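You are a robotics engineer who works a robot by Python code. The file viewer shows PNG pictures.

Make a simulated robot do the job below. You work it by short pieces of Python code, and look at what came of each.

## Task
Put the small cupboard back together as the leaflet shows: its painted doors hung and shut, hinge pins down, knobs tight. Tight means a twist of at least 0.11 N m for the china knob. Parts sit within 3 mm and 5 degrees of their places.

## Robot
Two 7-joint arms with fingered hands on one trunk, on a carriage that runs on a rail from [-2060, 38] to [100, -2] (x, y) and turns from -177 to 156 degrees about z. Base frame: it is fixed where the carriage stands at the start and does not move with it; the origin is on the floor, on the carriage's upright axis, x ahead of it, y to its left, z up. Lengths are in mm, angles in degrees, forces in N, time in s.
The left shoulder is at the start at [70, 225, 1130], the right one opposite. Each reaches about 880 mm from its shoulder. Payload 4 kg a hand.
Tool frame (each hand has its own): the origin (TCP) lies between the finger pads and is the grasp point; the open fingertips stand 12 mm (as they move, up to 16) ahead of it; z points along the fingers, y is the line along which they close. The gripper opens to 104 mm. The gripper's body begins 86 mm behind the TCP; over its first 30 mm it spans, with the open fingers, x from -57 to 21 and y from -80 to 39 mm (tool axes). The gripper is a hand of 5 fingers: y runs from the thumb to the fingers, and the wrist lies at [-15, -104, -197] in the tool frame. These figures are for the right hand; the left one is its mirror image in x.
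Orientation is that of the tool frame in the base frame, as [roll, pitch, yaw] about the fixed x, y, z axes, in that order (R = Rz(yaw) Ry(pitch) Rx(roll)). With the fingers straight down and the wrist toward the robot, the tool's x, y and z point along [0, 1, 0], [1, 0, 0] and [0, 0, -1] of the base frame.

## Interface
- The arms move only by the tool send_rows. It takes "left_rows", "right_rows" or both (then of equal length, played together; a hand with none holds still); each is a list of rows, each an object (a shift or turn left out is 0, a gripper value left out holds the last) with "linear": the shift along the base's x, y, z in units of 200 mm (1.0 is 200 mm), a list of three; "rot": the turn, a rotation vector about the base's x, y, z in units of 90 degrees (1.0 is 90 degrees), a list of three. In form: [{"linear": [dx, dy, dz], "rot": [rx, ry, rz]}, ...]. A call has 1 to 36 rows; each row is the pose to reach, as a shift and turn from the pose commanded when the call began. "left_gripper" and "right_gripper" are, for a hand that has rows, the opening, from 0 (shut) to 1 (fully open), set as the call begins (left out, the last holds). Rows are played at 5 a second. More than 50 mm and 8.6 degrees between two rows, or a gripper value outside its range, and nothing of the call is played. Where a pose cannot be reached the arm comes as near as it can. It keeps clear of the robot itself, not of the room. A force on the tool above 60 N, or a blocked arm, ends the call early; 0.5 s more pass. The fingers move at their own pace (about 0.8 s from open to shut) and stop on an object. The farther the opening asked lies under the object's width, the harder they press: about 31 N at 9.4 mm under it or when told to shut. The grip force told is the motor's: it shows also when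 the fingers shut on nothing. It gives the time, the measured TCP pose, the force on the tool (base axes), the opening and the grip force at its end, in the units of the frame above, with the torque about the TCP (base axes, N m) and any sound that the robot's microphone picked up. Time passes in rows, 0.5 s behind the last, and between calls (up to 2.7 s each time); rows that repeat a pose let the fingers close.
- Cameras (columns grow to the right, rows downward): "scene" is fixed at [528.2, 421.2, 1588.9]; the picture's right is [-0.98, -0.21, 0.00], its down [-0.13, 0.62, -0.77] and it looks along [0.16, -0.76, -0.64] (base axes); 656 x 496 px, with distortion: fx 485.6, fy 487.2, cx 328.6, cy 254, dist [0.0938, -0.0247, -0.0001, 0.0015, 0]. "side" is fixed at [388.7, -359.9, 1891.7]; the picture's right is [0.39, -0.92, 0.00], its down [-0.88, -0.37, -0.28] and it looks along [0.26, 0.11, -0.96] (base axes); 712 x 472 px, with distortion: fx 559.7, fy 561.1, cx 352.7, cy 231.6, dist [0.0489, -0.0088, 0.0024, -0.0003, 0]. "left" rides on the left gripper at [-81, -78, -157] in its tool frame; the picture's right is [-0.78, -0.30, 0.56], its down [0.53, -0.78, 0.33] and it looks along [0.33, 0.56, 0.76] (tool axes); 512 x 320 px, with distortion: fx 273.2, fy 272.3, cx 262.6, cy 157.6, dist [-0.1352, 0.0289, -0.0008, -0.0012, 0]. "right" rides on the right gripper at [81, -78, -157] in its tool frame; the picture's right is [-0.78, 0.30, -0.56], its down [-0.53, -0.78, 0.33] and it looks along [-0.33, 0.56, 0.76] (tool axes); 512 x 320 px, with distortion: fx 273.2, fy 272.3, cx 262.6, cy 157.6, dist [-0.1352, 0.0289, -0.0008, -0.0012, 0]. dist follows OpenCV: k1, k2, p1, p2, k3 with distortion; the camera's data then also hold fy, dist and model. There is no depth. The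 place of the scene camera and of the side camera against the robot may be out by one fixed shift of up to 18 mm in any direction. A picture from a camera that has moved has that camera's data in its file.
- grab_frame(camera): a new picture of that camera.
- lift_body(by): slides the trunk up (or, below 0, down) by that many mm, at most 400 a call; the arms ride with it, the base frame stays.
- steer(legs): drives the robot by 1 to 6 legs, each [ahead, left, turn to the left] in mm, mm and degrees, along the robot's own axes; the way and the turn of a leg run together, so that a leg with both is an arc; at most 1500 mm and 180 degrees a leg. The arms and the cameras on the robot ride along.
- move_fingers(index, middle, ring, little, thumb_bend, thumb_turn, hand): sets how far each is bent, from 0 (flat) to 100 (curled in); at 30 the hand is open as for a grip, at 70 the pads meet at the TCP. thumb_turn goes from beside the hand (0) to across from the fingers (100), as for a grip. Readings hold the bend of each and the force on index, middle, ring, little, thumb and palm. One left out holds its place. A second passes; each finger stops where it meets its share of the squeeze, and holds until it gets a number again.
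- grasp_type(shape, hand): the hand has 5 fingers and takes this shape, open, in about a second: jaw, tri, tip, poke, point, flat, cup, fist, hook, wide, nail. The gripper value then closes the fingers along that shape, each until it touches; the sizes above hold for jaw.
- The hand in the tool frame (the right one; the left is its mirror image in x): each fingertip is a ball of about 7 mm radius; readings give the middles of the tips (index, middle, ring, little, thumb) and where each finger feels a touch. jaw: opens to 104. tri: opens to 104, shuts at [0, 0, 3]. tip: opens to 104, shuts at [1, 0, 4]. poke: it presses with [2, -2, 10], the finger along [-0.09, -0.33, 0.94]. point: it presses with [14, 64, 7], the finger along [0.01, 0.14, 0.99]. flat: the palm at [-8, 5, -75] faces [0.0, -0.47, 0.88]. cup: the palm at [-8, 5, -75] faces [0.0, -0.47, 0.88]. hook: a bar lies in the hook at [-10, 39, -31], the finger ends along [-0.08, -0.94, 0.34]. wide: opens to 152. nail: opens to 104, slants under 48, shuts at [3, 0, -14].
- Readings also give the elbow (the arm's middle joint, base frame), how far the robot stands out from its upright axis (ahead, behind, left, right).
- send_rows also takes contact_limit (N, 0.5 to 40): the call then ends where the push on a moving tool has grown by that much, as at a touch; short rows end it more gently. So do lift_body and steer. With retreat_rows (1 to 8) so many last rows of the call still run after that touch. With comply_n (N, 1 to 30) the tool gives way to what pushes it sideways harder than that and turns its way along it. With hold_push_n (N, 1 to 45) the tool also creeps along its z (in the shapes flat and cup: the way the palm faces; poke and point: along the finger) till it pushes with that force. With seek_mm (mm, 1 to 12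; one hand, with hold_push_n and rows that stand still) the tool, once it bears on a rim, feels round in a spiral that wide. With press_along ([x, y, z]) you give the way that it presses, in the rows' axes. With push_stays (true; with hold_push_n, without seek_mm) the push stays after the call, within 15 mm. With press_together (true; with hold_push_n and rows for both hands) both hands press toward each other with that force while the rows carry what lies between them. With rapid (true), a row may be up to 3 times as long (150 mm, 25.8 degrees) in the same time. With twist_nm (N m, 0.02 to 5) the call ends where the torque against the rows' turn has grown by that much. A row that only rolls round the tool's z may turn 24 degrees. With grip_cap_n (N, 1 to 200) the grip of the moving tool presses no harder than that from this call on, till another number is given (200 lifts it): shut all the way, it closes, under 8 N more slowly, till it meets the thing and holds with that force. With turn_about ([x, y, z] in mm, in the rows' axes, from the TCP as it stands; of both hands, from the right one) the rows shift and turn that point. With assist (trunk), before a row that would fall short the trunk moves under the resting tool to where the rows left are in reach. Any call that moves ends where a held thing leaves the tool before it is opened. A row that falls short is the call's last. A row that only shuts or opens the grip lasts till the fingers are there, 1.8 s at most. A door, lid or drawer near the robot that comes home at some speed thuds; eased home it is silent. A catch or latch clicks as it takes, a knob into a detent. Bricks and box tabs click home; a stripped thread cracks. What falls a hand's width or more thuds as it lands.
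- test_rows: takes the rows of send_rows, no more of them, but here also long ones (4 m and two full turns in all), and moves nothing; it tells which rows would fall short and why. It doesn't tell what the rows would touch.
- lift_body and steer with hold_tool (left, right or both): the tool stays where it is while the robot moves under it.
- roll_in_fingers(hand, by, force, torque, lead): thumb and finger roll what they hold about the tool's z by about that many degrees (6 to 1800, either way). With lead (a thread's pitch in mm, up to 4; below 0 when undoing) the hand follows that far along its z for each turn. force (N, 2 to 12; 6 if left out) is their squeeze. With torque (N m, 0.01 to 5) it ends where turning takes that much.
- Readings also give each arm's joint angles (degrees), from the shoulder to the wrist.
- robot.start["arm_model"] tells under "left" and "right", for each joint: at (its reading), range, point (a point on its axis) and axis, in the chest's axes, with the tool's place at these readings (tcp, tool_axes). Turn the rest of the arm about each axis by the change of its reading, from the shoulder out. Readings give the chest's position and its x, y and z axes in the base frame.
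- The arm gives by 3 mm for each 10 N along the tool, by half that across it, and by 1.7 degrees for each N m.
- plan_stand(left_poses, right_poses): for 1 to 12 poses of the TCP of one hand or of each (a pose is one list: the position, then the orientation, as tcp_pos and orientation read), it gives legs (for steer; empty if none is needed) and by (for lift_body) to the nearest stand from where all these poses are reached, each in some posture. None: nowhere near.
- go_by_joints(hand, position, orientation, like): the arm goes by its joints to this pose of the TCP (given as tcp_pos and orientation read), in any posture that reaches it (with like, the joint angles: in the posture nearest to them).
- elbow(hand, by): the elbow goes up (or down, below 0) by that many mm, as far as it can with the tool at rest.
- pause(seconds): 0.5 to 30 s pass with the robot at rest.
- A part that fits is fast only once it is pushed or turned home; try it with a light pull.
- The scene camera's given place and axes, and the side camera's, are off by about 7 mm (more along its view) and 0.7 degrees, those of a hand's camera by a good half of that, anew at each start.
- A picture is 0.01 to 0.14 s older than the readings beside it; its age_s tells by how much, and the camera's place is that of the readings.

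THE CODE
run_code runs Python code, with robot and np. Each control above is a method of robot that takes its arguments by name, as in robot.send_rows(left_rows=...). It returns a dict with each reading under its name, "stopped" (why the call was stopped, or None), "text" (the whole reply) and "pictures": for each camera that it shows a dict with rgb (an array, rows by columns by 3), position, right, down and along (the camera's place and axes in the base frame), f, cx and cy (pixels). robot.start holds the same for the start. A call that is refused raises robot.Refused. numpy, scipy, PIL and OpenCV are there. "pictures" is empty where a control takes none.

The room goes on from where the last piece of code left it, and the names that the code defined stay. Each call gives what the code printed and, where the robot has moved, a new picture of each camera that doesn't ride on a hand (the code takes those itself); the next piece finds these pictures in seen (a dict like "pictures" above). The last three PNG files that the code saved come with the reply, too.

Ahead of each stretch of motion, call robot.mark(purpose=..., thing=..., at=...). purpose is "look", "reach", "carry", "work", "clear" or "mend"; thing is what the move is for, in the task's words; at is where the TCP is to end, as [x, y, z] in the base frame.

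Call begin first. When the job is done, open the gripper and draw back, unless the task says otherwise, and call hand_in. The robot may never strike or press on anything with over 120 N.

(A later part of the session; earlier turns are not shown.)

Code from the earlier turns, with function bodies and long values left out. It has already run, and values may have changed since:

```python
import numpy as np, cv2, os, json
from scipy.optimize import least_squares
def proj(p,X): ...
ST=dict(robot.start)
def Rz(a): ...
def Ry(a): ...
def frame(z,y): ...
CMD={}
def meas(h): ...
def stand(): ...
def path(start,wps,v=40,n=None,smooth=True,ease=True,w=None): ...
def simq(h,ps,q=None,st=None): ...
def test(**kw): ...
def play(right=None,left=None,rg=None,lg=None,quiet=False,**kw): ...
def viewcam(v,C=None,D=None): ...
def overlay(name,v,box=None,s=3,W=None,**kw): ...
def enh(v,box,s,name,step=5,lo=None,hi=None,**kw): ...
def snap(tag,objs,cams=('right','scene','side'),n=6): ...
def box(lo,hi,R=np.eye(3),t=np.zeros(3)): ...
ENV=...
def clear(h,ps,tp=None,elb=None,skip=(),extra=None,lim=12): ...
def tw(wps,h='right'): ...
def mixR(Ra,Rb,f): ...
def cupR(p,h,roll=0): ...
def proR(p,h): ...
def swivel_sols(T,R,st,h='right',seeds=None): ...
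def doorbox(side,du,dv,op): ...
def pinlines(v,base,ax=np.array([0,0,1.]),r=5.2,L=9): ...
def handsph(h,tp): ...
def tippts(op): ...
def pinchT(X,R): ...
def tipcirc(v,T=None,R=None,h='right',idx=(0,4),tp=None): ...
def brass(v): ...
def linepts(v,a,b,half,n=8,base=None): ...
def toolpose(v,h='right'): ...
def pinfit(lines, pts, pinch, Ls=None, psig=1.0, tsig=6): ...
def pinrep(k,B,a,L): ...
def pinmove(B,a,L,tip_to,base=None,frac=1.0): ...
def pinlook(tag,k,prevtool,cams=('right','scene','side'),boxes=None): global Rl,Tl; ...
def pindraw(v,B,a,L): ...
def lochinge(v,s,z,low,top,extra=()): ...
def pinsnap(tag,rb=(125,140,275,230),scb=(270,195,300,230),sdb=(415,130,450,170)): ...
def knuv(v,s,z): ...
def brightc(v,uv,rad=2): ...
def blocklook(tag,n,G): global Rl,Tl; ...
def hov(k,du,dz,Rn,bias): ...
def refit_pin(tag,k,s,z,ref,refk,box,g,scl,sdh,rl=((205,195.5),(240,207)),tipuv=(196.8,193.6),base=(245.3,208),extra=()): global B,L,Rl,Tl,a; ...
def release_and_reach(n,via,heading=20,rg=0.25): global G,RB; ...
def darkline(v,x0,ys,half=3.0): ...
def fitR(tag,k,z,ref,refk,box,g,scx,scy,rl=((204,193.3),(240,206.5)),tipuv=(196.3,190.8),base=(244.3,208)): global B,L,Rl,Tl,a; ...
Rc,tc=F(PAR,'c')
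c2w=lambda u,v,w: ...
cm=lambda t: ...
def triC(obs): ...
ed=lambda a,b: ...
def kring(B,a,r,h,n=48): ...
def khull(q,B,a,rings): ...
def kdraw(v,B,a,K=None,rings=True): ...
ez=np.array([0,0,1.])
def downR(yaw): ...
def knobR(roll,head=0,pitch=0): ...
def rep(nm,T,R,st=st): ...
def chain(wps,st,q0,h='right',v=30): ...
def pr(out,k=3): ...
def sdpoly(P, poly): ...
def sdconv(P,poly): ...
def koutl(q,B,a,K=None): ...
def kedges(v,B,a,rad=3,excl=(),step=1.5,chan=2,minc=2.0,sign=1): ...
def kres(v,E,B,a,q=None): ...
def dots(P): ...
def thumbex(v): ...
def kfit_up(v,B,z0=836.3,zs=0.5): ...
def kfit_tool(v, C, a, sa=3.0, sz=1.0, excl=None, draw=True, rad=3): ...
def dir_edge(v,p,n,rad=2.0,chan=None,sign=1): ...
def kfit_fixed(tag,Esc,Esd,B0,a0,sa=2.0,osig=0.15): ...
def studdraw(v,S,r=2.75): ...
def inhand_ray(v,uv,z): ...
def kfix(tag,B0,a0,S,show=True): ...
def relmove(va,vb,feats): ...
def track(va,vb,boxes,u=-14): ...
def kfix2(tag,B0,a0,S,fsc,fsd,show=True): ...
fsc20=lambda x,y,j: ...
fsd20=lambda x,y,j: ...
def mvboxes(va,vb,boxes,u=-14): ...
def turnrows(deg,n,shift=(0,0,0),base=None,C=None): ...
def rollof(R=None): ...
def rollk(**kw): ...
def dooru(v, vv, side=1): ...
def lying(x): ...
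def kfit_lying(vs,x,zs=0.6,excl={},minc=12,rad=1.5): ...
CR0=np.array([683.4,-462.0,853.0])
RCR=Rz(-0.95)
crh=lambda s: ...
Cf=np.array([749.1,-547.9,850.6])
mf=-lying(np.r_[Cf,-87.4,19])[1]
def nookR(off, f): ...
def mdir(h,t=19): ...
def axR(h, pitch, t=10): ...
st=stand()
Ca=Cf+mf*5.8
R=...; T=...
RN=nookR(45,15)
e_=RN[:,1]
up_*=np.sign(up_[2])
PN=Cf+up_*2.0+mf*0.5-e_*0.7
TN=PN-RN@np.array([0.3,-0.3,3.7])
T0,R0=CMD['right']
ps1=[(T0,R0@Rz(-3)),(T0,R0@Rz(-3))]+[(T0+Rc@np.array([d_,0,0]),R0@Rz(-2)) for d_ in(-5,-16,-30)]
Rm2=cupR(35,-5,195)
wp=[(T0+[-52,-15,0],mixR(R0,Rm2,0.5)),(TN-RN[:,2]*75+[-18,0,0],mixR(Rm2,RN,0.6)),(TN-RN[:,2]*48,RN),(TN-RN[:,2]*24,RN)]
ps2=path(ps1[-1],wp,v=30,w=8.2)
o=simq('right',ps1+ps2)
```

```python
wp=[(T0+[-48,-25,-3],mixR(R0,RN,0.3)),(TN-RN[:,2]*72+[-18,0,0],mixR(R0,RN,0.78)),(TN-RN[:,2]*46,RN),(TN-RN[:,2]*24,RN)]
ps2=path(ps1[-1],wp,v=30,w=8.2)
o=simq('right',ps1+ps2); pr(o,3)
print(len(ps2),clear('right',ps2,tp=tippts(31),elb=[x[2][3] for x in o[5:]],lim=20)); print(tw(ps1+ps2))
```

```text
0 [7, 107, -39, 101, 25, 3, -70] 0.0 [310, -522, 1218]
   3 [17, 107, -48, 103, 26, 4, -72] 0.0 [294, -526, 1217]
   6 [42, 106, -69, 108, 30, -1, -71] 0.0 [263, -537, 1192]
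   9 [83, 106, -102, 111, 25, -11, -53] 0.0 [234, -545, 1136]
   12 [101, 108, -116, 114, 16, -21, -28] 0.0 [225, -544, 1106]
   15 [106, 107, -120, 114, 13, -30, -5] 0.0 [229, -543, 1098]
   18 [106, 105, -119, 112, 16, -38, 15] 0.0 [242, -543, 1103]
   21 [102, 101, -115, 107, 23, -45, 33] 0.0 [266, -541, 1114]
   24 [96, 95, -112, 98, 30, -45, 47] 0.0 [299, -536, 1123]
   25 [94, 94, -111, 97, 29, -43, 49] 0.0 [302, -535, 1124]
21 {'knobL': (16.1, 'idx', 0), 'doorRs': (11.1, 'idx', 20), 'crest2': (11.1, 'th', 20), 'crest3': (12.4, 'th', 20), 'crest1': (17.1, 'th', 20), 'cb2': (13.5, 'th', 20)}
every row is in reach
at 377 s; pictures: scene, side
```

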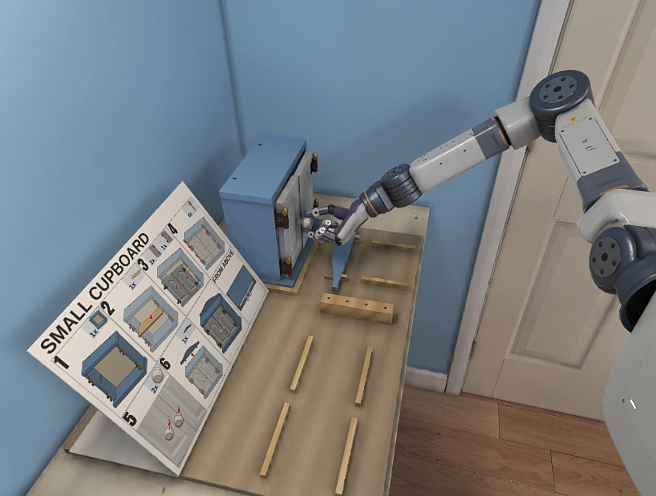

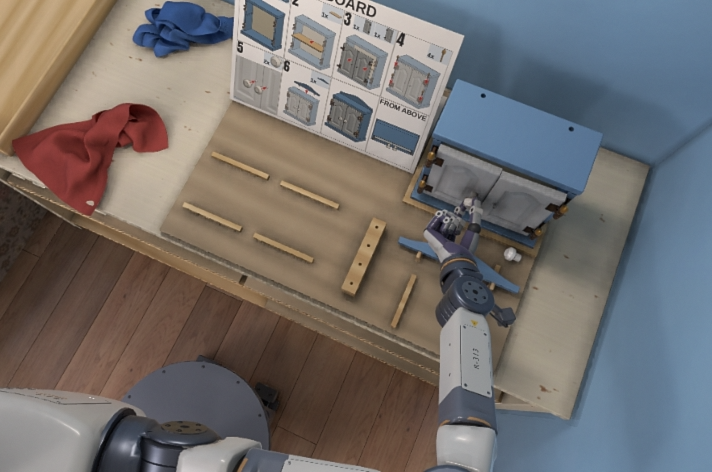

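```python
ps1=[(T0,R0),(T0,R0)]+[(T0+Rc@np.array([d_,0,0]),R0) for d_ in(-5,-16,-30)]
robot.mark(purpose='clear',thing='china knob',at=[float(x) for x in ps1[-1][0]])
r=play(right=ps1,rg=0.38)
ps2=path(CMD['right'],wp,v=30,w=8.2)
robot.mark(purpose='mend',thing='china knob',at=[float(x) for x in TN])
r=play(right=ps2,rg=0.30,grip_cap_n=7)
print(ST['right_fingertips'])
vs=snap('97','c'); print(cm('97'),[float(dooru('sd97',vv)) for vv in(50,20,-20,-50)])
Bf,af=lying(np.r_[Cf,-87.4,19])
enh('r97',(150,120,330,280),6,'a.png',lo=0,hi=200,lines=koutl(viewcam('r97'),Bf,af)+tipcirc('r97'))
overlay('b.png','r97',s=2)
enh('sd97',(440,170,550,295),8,'c.png',lo=10,hi=230,lines=koutl(viewcam('sd97'),Bf,af)+tipcirc('sd97'))
```

```text
right t 379.3 stopped: None | tcp [ 744.4 -438.1  950. ] err [-0.9 -0.1  0. ] [ 0.1 -0.1  0. ] | F [-0.1, 0.4, -0.9] M [-0.02, 0.03, 0.01] | w 41.7 0.1 [0.0, 0.0, 0.1, 0.0, 0.1, 0.0] 
    q [25.6, 107.7, -57.0, 105.0, 28.6, 5.3, -74.5] elbow [279.1, -530.5, 1214.9] chest z 1131.7
   * right joints allow a turn about the tool's z of : [240.0, -140.0]
right t 383.9 stopped: None | tcp [ 741.8 -537.9  875.5] err [-0.8 -0.7 -1.1] [-0.2 -0.1 -0.1] | F [-1.3, 0.0, 0.5] M [0.0, 0.0, 0.0] | w 28.8 0.1 [0.0, 0.0, 0.1, 0.1, 0.0, 0.0] 
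    q [109.2, 95.8, -124.9, 97.4, 28.4, -43.7, 46.8] elbow [294.3, -533.0, 1115.4] chest z 1131.3
   * right joints allow a turn about the tool's z of : [150.0, -180.0]
[[0.7, 23.1, 3.7], [-9.4, -4.4, -46.6], [-24.7, -6.6, -54.7], [-37.2, -8.3, -62.0], [0.3, -23.5, 2.9]]
[(array([ 0.17, -0.36], dtype=float32), 0.954), (array([ 0.19, -0.38], dtype=float32), 0.94), (array([-0.63,  0.03], dtype=float32), 0.935)] [-15.2, -15.3, -18.9, -18.0]
at 384 s; pictures: scene, side, a.png, b.png, c.png
```

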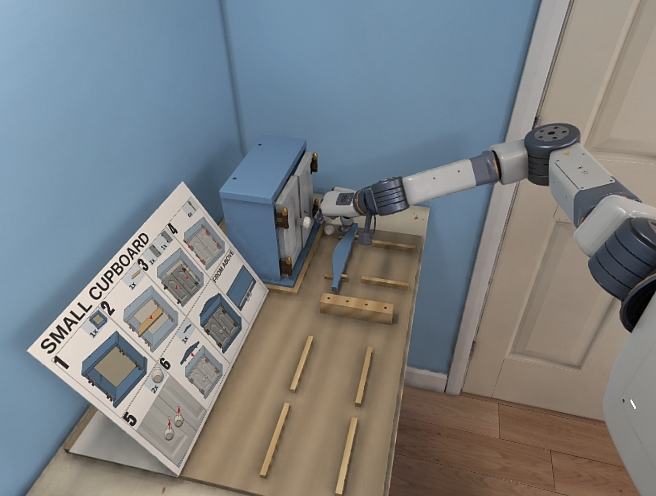

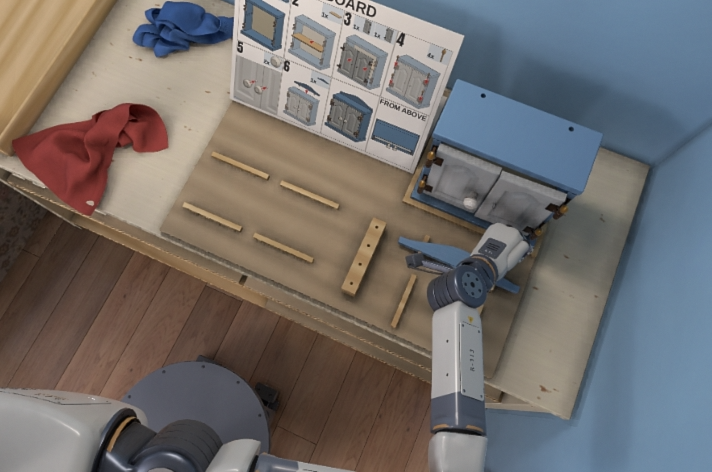

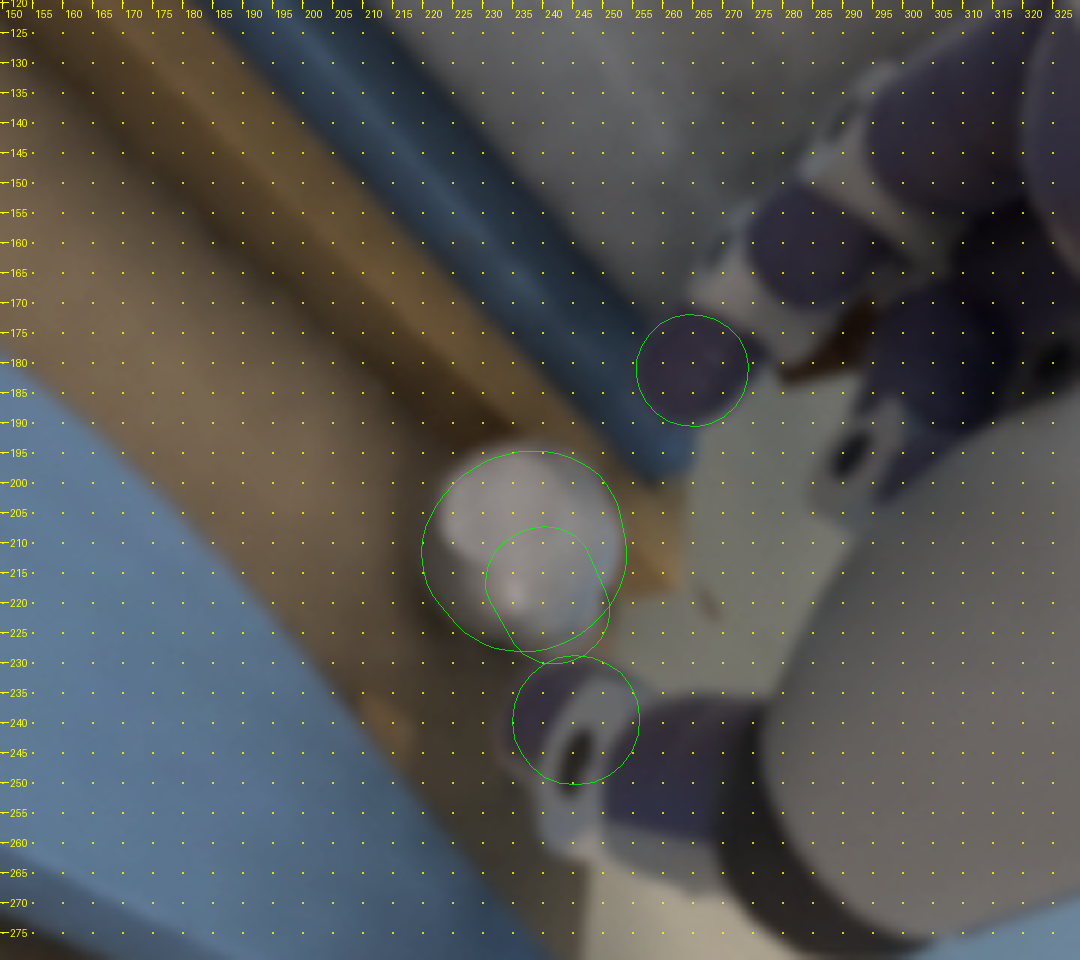

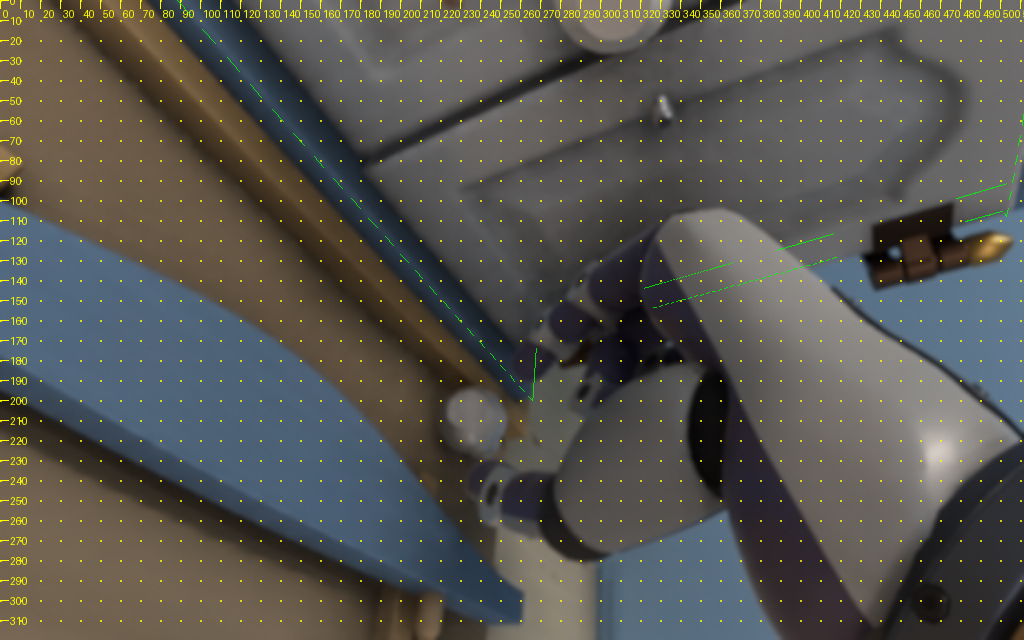

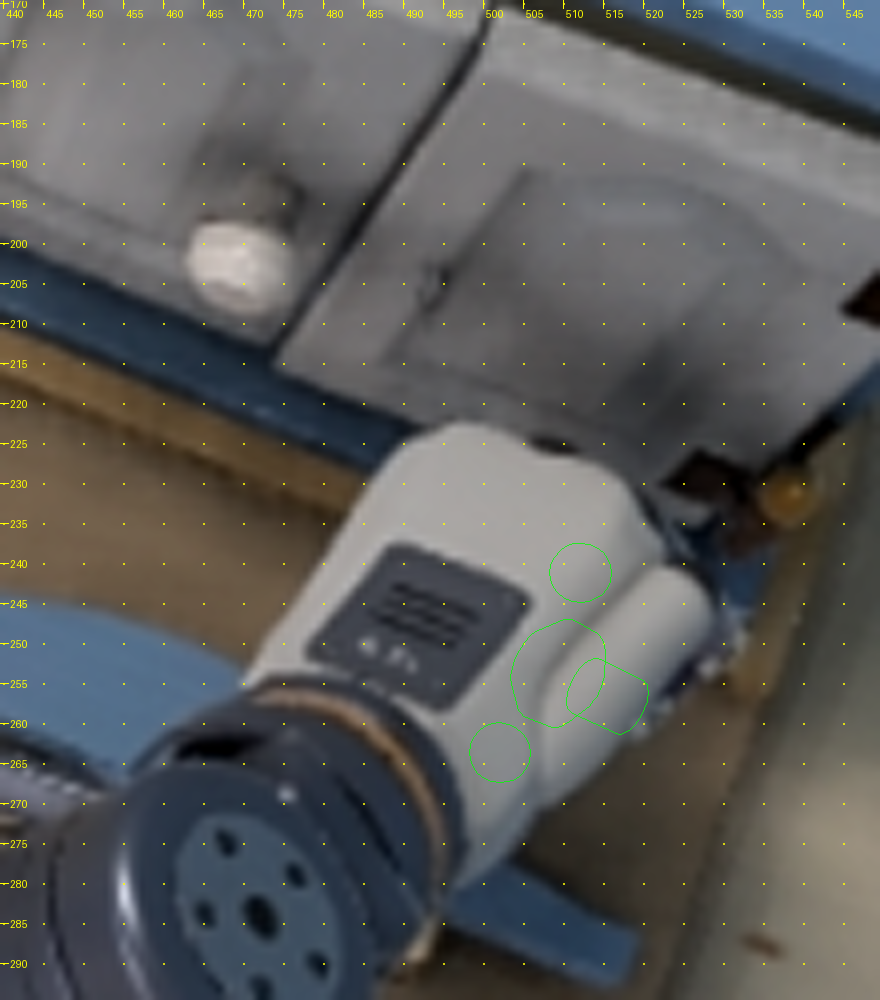

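```python
def kfit_head(v,x,zs=0.5,z0=850.3,excl=None,minc=2):
    # only the head's outline; heading and tilt held
    for it in range(3):
        E=kedges(v,*lying(x),rad=2.5 if it==0 else 1.5,excl=thumbex(v) if excl is None else excl,minc=minc); E=E[E[:,2]==1]
        s=least_squares(lambda y: np.r_[(kres(v,E,*lying(np.r_[y[:3],x[3:5]]))-y[3])/0.4,(y[2]-z0)/zs,(y[3]-0.1)/0.2],np.r_[x[:3],0],loss='soft_l1'); x=np.r_[s.x[:3],x[3:5]]
    Tl,Rl=toolpose(v); print(s.x.round(2),len(E),'band in tool',(Rl.T@(x[:3]-Tl)).round(2)); return x,E
x,E=kfit_head('r97',np.r_[Cf,-87.4,19])
Tl,Rl=toolpose('r97'); print('wanted at grip',RN.T@(Cf-TN))
enh('r97',(205,175,275,245),13,'a.png',lo=0,hi=160,lines=koutl(viewcam('r97'),*lying(x))+dots(E))
enh('sc97',(308,203,350,245),22,'b.png',lo=10,hi=200,lines=koutl(viewcam('sc97'),*lying(np.r_[Cf,-87.4,19]))+tipcirc('sc97',Tl,Rl))
```

```text
[ 750.05 -547.12  850.11   -0.25] 49 band in tool [ 3.65  3.   28.64]
wanted at grip [2.06776695 0.4        4.76066017]
at 384 s; pictures: a.png, b.png
```

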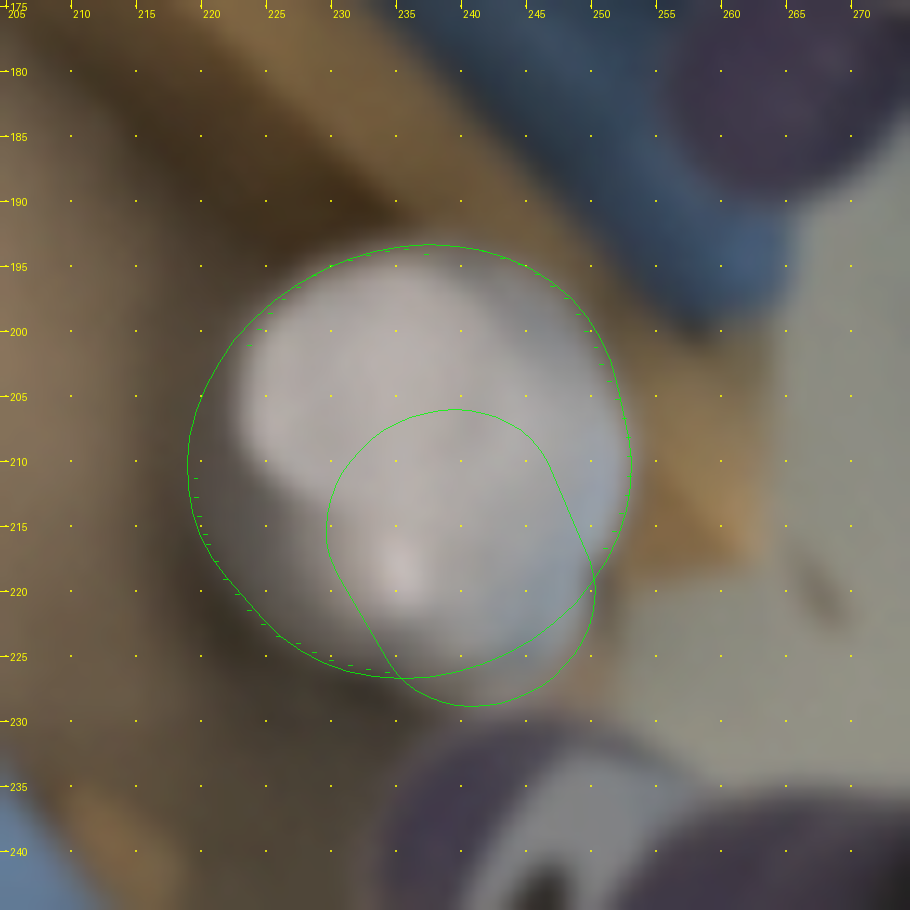

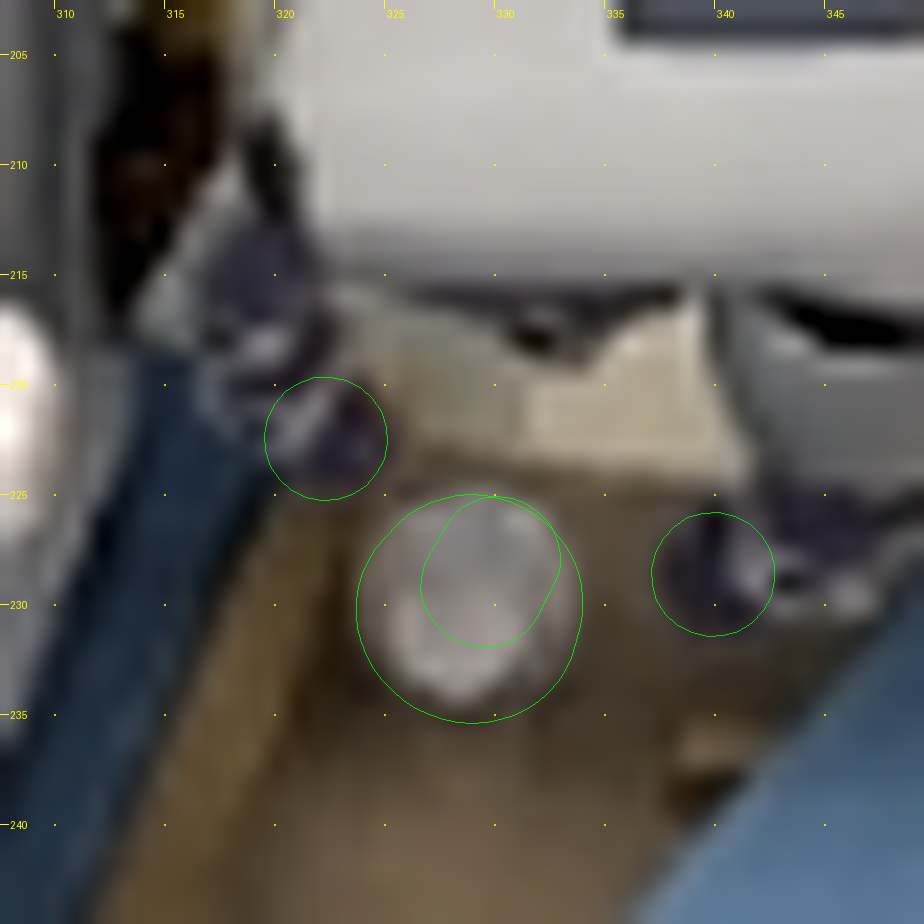

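```python
T0,R0=CMD['right']; Xk=x.copy()
Tn=T0+Rl@np.array([1.2,2.4,18.0])
robot.mark(purpose='mend',thing='china knob',at=[float(x) for x in TN])
r=play(right=path(CMD['right'],[(T0+Rl@np.array([1.0,2.2,9]),R0),(Tn,R0)],n=5),contact_limit=2.5)
vs=snap('98','c')
x,E=kfit_head('r98',Xk); Tl,Rl=toolpose('r98')
enh('r98',(205,160,300,260),10,'a.png',lo=0,hi=160,lines=koutl(viewcam('r98'),*lying(x))+dots(E)+tipcirc('r98',Tl,Rl))
enh('sc98',(308,203,350,245),22,'b.png',lo=10,hi=200,lines=koutl(viewcam('sc98'),*lying(np.r_[Cf,-87.4,19]))+tipcirc('sc98',Tl,Rl))
```

```text
right t 385.8 stopped: None | tcp [ 749.1 -543.2  860.9] err [ 0.3  0.9 -0. ] [-0.3 -0.  -0.1] | F [0.5, 0.4, 0.1] M [0.02, -0.01, 0.0] | w 28.8 0.0 [0.0, 0.1, 0.0, 0.1, 0.0, 0.0] 
    q [107.5, 93.6, -126.6, 94.1, 26.9, -40.7, 50.3] elbow [309.3, -530.2, 1118.4] chest z 1131.3
   * right joints allow a turn about the tool's z of : [150.0, -20.0]
[ 749.35 -546.43  850.08   -0.28] 52 band in tool [ 2.06 -1.87 11.43]
at 386 s; pictures: scene, side, a.png, b.png
```

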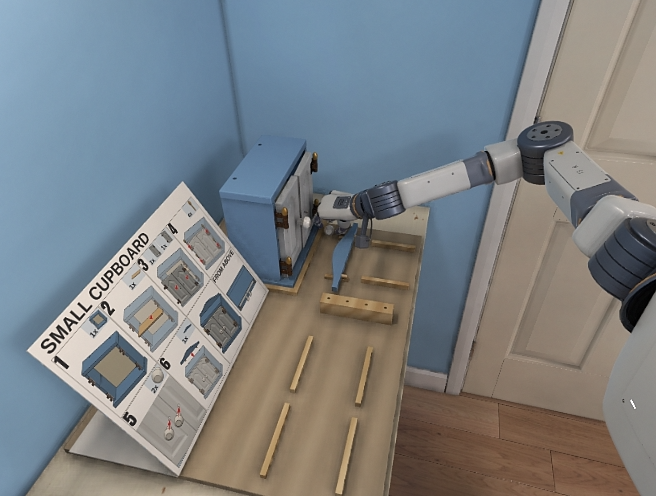

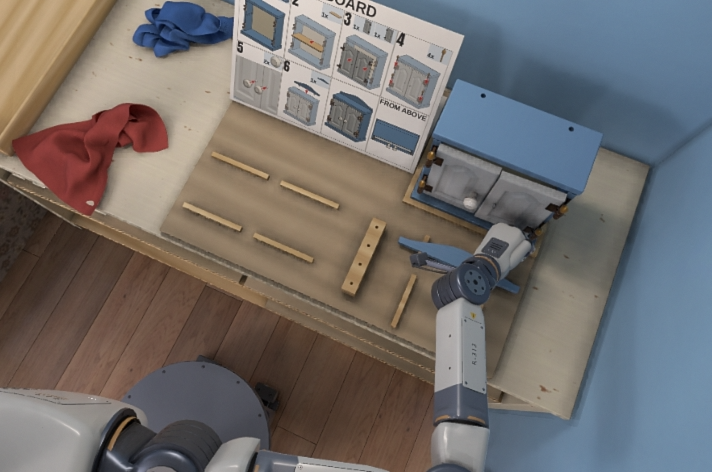

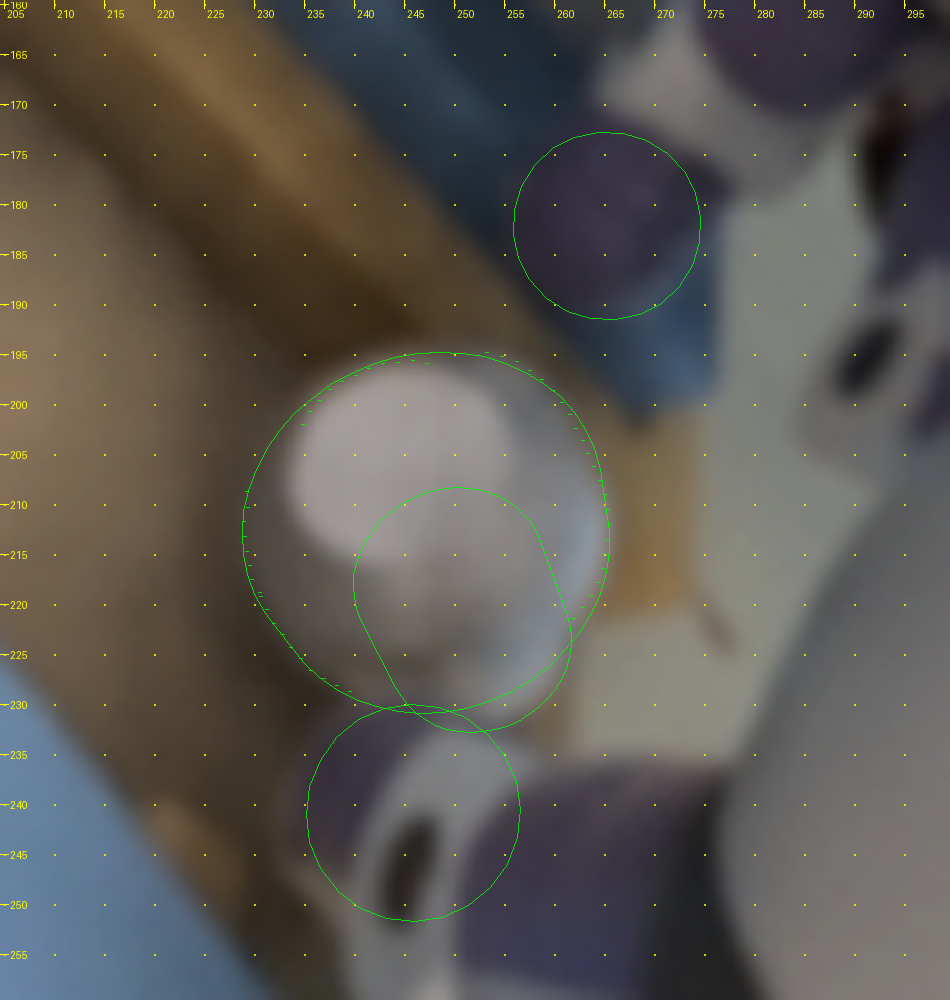

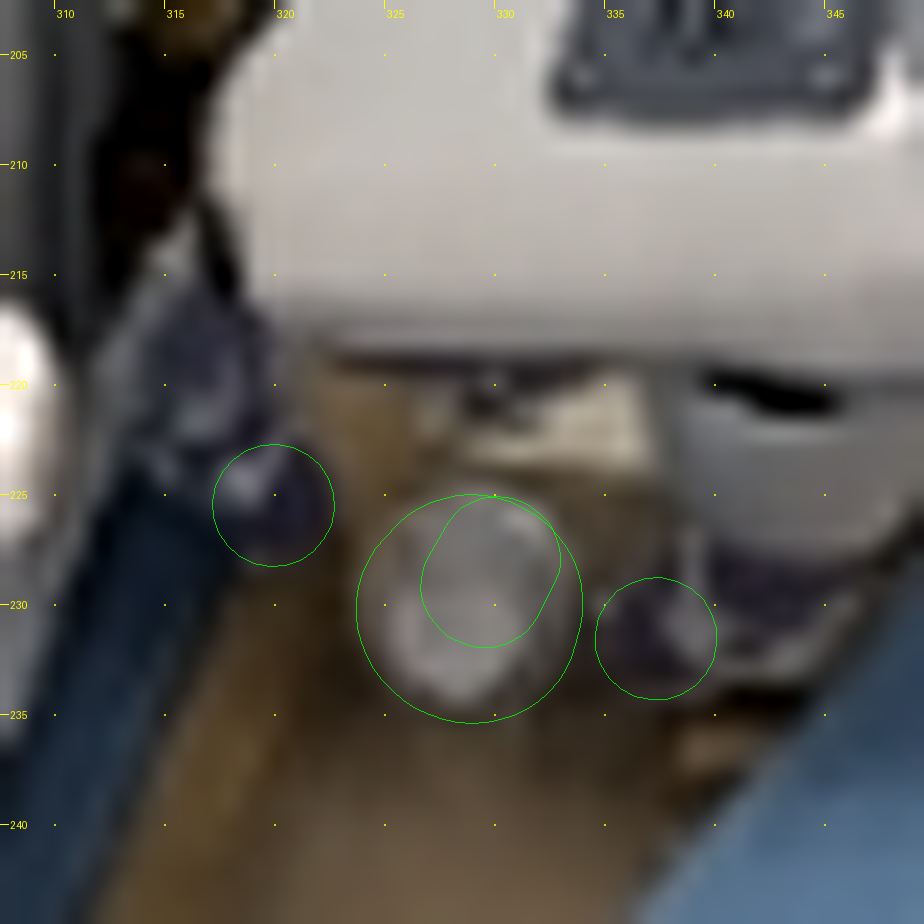

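```python
T0,R0=CMD['right']; Xk=x.copy()
Tn=T0+Rl@np.array([0,-1.5,6.6])
robot.mark(purpose='mend',thing='china knob',at=[float(x) for x in Tn])
r=play(right=[(T0+Rl@np.array(d_),R0) for d_ in[(0,-0.9,1.8),(0,-1.4,3.8),(0,-1.5,5.5),(0,-1.5,6.6)]],contact_limit=2.5)
vs=snap('99','c')
x,E=kfit_head('r99',Xk); Tl,Rl=toolpose('r99')
enh('r99',(205,160,300,260),10,'a.png',lo=0,hi=160,lines=koutl(viewcam('r99'),*lying(x))+dots(E)+tipcirc('r99',Tl,Rl))
enh('sc99',(308,203,350,245),22,'b.png',lo=10,hi=200,lines=koutl(viewcam('sc99'),*lying(np.r_[Cf,-87.4,19]))+tipcirc('sc99',Tl,Rl))
```

```text
right t 387.0 stopped: None | tcp [ 747.7 -546.7  856.6] err [-0.9  0.3  1.8] [-0.3 -0.  -0.1] | F [-1.1, 0.0, 0.0] M [0.01, -0.01, 0.02] | w 28.8 0.1 [0.0, 0.1, 0.0, 0.0, 0.5, 0.0] 
    q [107.0, 93.4, -127.1, 93.6, 26.1, -39.9, 51.4] elbow [309.9, -531.7, 1121.2] chest z 1131.3
   * right_touch : [None, None, None, None, [6.7, -26.3, 4.1]]
   * right joints allow a turn about the tool's z of : [150.0, -20.0]
[ 750.25 -548.26  850.02   -0.22] 52 band in tool [1.89 0.92 6.88]
at 387 s; pictures: scene, side, a.png, b.png
```

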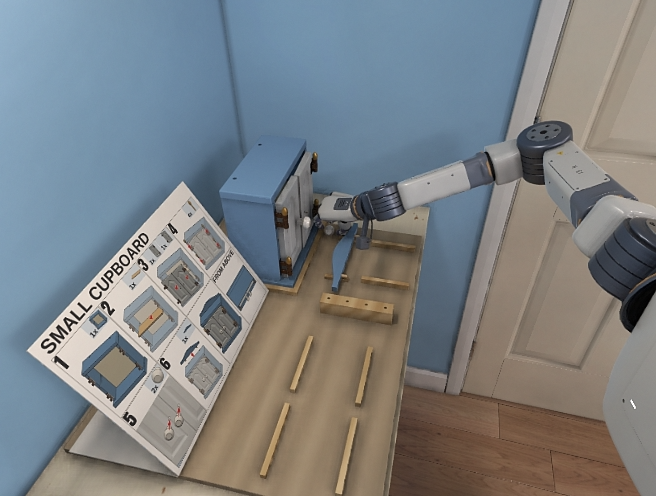

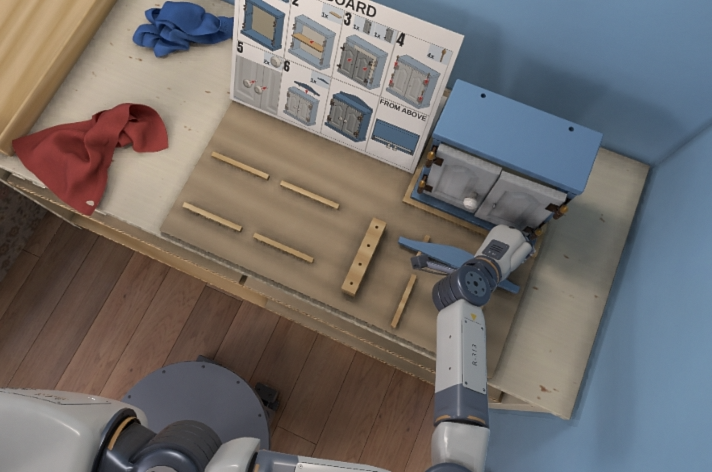

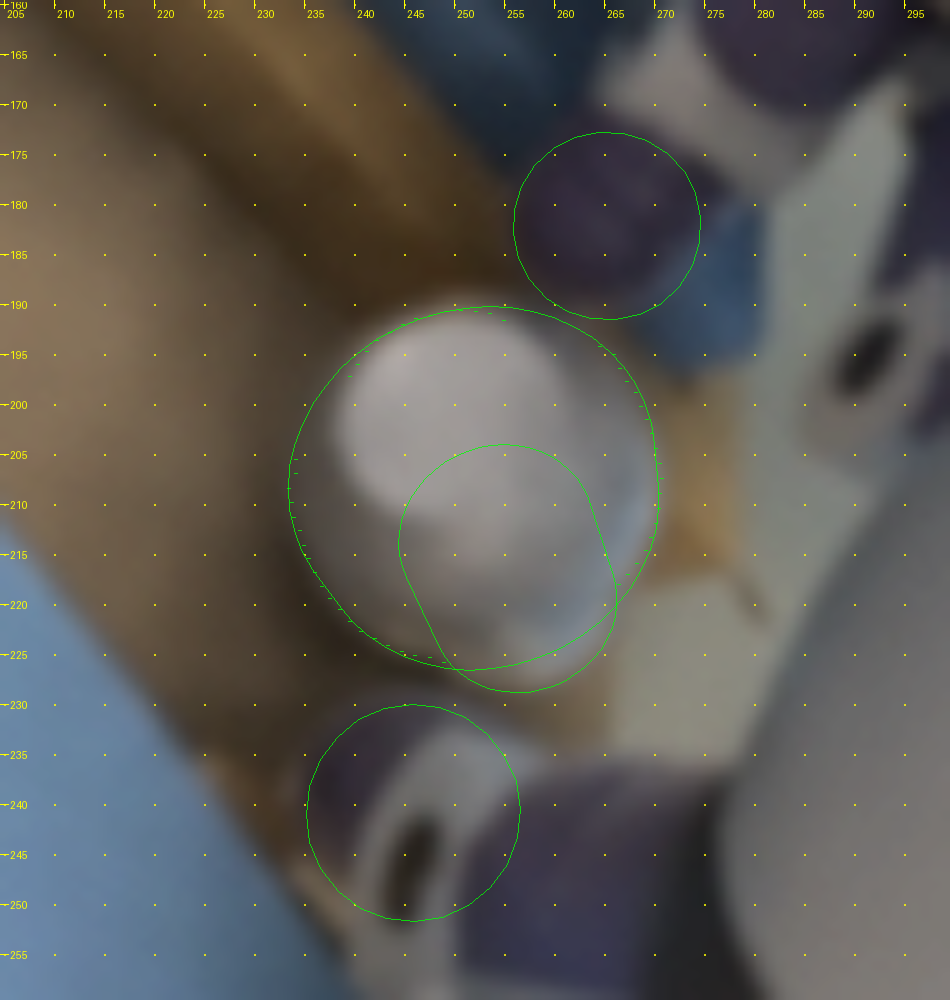

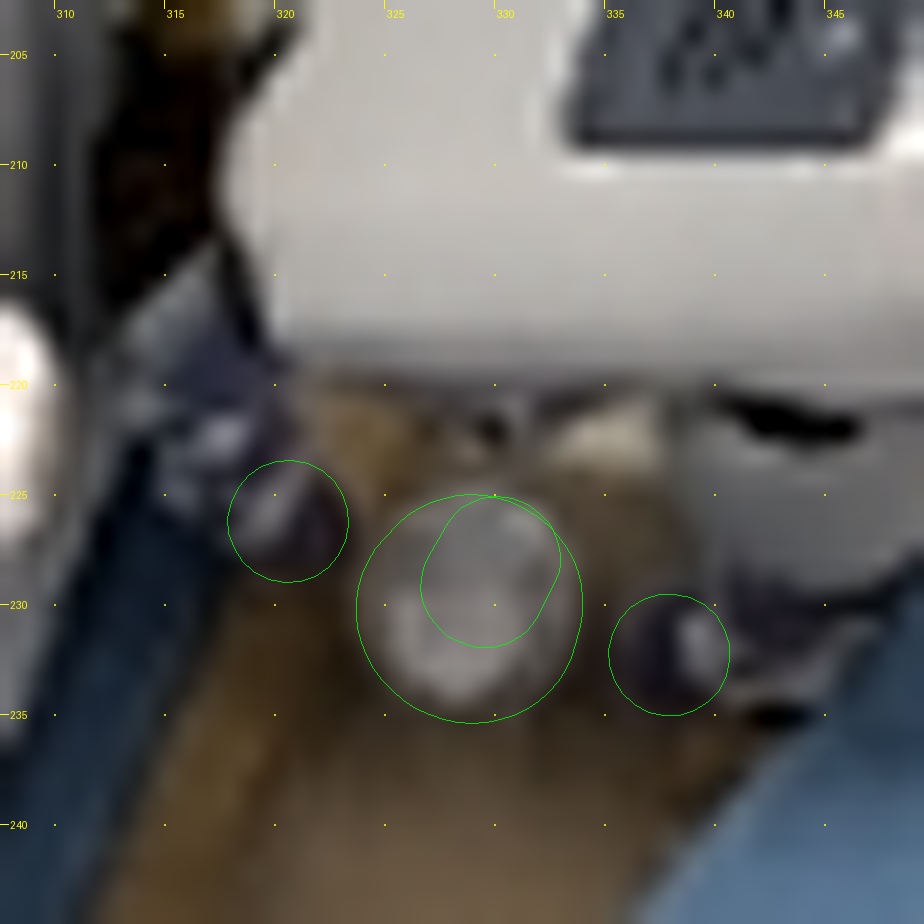

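```python
T0,R0=CMD['right']
Tn=T0+Rl@np.array([-0.4,1.0,1.2])
robot.mark(purpose='mend',thing='china knob',at=[float(x_) for x_ in Tn])
r=play(right=[(T0+Rl@np.array([-0.3,0.8,0.5]),R0),(Tn,R0)],contact_limit=2.5)
vs=snap('100','c',cams=('right',)); x,E=kfit_head('r100',x)
r=play(right=[CMD['right']]*4,rg=0.0,grip_cap_n=7)
print(ST['right_fingertips'])
vs=snap('101','c')
x,E=kfit_head('r101',x); Tl,Rl=toolpose('r101')
enh('r101',(205,160,300,260),10,'a.png',lo=0,hi=160,lines=kdraw('r101',*lying(x))+dots(E)+tipcirc('r101',Tl,Rl))
enh('sc101',(308,203,350,245),22,'b.png',lo=10,hi=200,lines=koutl(viewcam('sc101'),*lying(np.r_[Cf,-87.4,19]))+tipcirc('sc101',Tl,Rl))
```

```text
right t 387.6 stopped: None | tcp [ 748.9 -547.3  855.3] err [-0.9  0.6  1.2] [-0.2 -0.1 -0.1] | F [-0.6, 0.4, 0.3] M [0.0, -0.01, -0.03] | w 32.1 0.0 [0.1, 0.0, 0.1, 0.1, 0.1, 0.1] 
    q [106.9, 93.2, -127.1, 93.3, 26.2, -39.6, 51.4] elbow [311.2, -530.6, 1119.1] chest z 1131.3
   * right joints allow a turn about the tool's z of : [150.0, -20.0]
[ 748.47 -546.54  849.94   -0.46] 51 band in tool [ 3.11 -1.31  4.36]
right t 389.6 stopped: None | tcp [ 748.7 -547.6  855.3] err [-1.1  0.3  1.2] [-0.2 -0.2 -0.1] | F [-0.4, 0.6, -0.4] M [-0.01, -0.01, 0.03] | w 19.8 5.9 [6.8, 0.1, 0.0, 0.0, 6.9, 0.0] 
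    q [106.9, 93.3, -127.1, 93.3, 26.2, -39.7, 51.4] elbow [311.2, -530.6, 1119.1] chest z 1131.3
   * left_mean force : [0.01, -0.05, -0.07]
   * right_mean force : [-0.18, 0.21, 0.36]
   * right_touch : [[0.8, 11.0, 4.9], None, None, None, [1.3, -13.9, 3.9]]
   * right joints allow a turn about the tool's z of : [150.0, -20.0]
[[0.2, 14.7, 4.2], [-7.0, -3.6, -56.9], [-25.7, -6.1, -63.8], [-37.8, -5.9, -69.5], [-0.5, -19.3, 3.1]]
[ 745.99 -545.4   850.01   -0.31] 38 band in tool [ 4.02 -3.56  3.18]
at 390 s; pictures: scene, side, a.png, b.png
```

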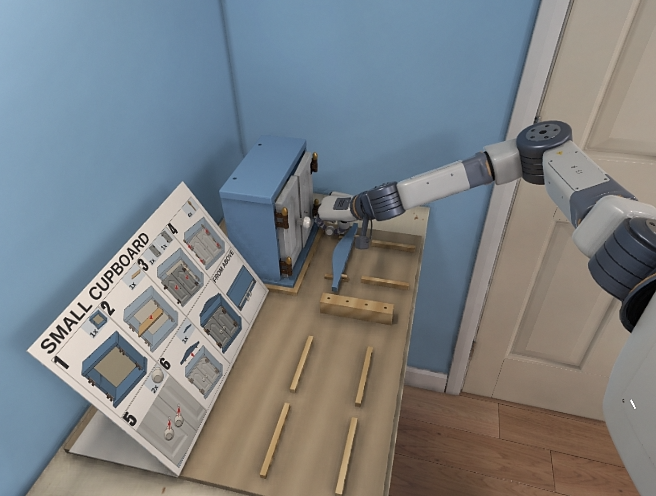

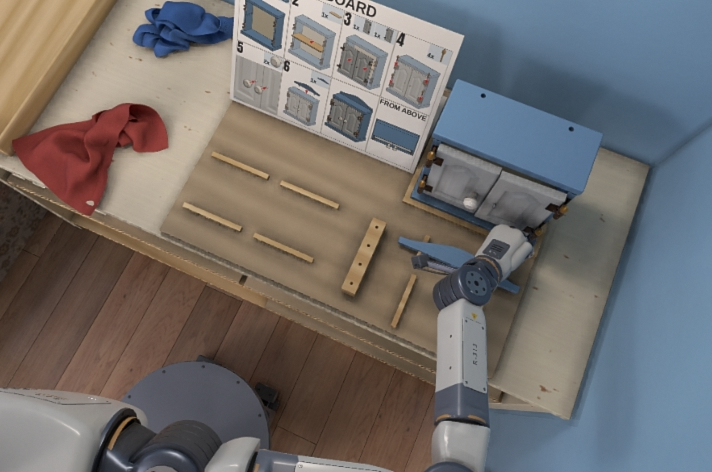

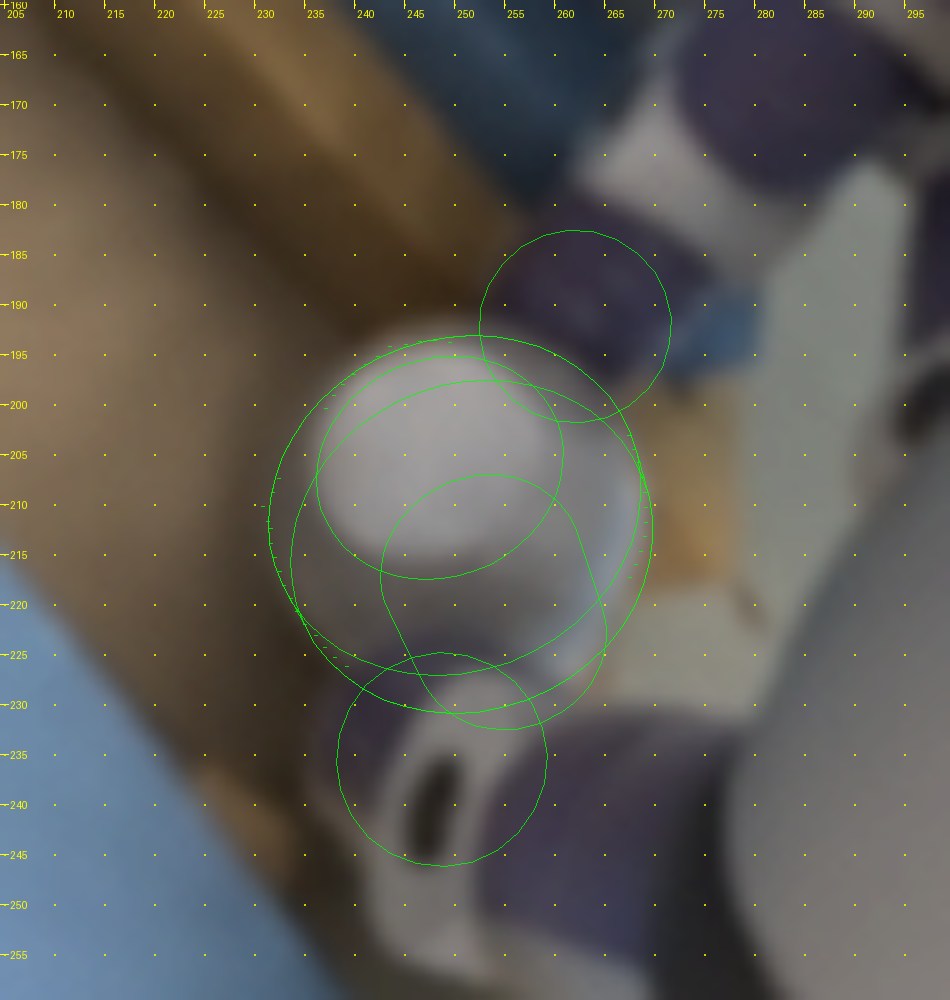

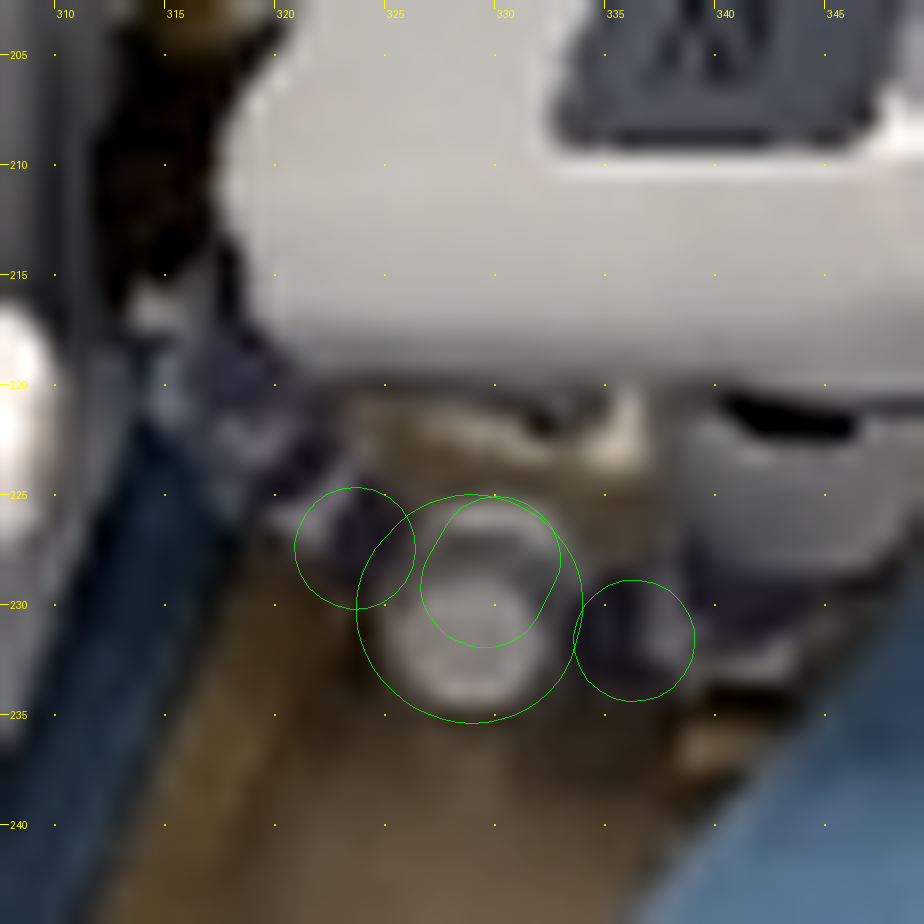

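```python
T0,R0=CMD['right']
Ck=np.array([3.3,-2.6,4.6]); mt=Ry(-45)@ez
RS=downR(10)@Ry(45); print((RS@mt).round(2))
PS=np.array([618.,-428.,836.3]); TS=PS+[0,0,7]-RS@(Ck+19.8*mt)
wp=[(T0+[-3,3,14],R0),(T0+[-15,12,45],mixR(R0,RS,0.08)),(TS+[35,-30,55],mixR(R0,RS,0.8)),(TS+[3,-3,20],RS),(TS,RS)]
ps=path(CMD['right'],wp,v=20,w=8)
kp=np.vstack([kring(Ck+19.8*mt,-mt,7.2,0,8),kring(Ck+19.8*mt,-mt,12.8,19.8,8)])
o=simq('right',ps); pr(o,4); print(len(ps),clear('right',ps[2:],extra=kp,elb=[x_[2][3] for x_ in o[2:]],lim=12)); t=tw(ps); print(t)
if t.startswith('every'):
    robot.mark(purpose='mend',thing='china knob',at=[float(x_) for x_ in TS])
    r=play(right=ps)
    print(ST['right_fingertips'])
    vs=snap('102','c'); T,R=meas('right'); B=T+R@(Ck+19.8*mt); a=-R@mt
    enh('r102',(205,160,300,260),10,'a.png',lo=0,hi=200,lines=kdraw('r102',B,a))
    m=proj(viewcam('sc102'),B)[0].astype(int); n=proj(viewcam('sd102'),B)[0].astype(int)
    enh('sc102',(m[0]-22,m[1]-25,m[0]+22,m[1]+12),22,'b.png',lo=10,hi=230,lines=koutl(viewcam('sc102'),B,a))
    enh('sd102',(n[0]-22,n[1]-22,n[0]+22,n[1]+22),20,'c.png',lo=10,hi=230,lines=koutl(viewcam('sd102'),B,a))
```

```text
[ 0.  0. -1.]
   0 [104, 93, -123, 94, 28, -41, 50] 0.0 [308, -534, 1120]
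   4 [100, 101, -105, 96, 68, -42, 18] 0.0 [262, -542, 1118]
   8 [101, 104, -105, 87, 118, -50, -12] 0.0 [247, -544, 1115]
   12 [105, 104, -121, 81, 148, -57, -29] 0.0 [246, -543, 1103]
   14 [107, 104, -126, 81, 150, -55, -32] 0.0 [248, -543, 1101]
15 {'board': (7.3, 'held', 12)}
every row is in reach
right t 393.0 stopped: None | tcp [ 620.8 -434.6  862.7] err [-0.7 -1.6 -1.3] [-0.2 -0.  -0.2] | F [-0.2, 0.3, -1.0] M [0.01, 0.04, 0.04] | w 19.9 6.9 [6.9, 0.0, 0.0, 0.0, 6.8, 0.1] 
    q [117.9, 107.2, -131.2, 81.2, 142.5, -57.0, -27.6] elbow [239.0, -536.9, 1081.4] chest z 1131.3
   * right_touch : [[0.2, 11.0, 5.4], None, None, None, [1.0, -12.3, 4.0]]
   * right joints allow a turn about the tool's z of : [170.0, -20.0]
[[0.2, 14.7, 4.2], [-8.1, -2.5, -58.7], [-25.1, -4.2, -64.9], [-37.8, -5.9, -69.5], [-0.5, -19.3, 3.1]]
at 393 s; pictures: scene, side, a.png, b.png, c.png
```

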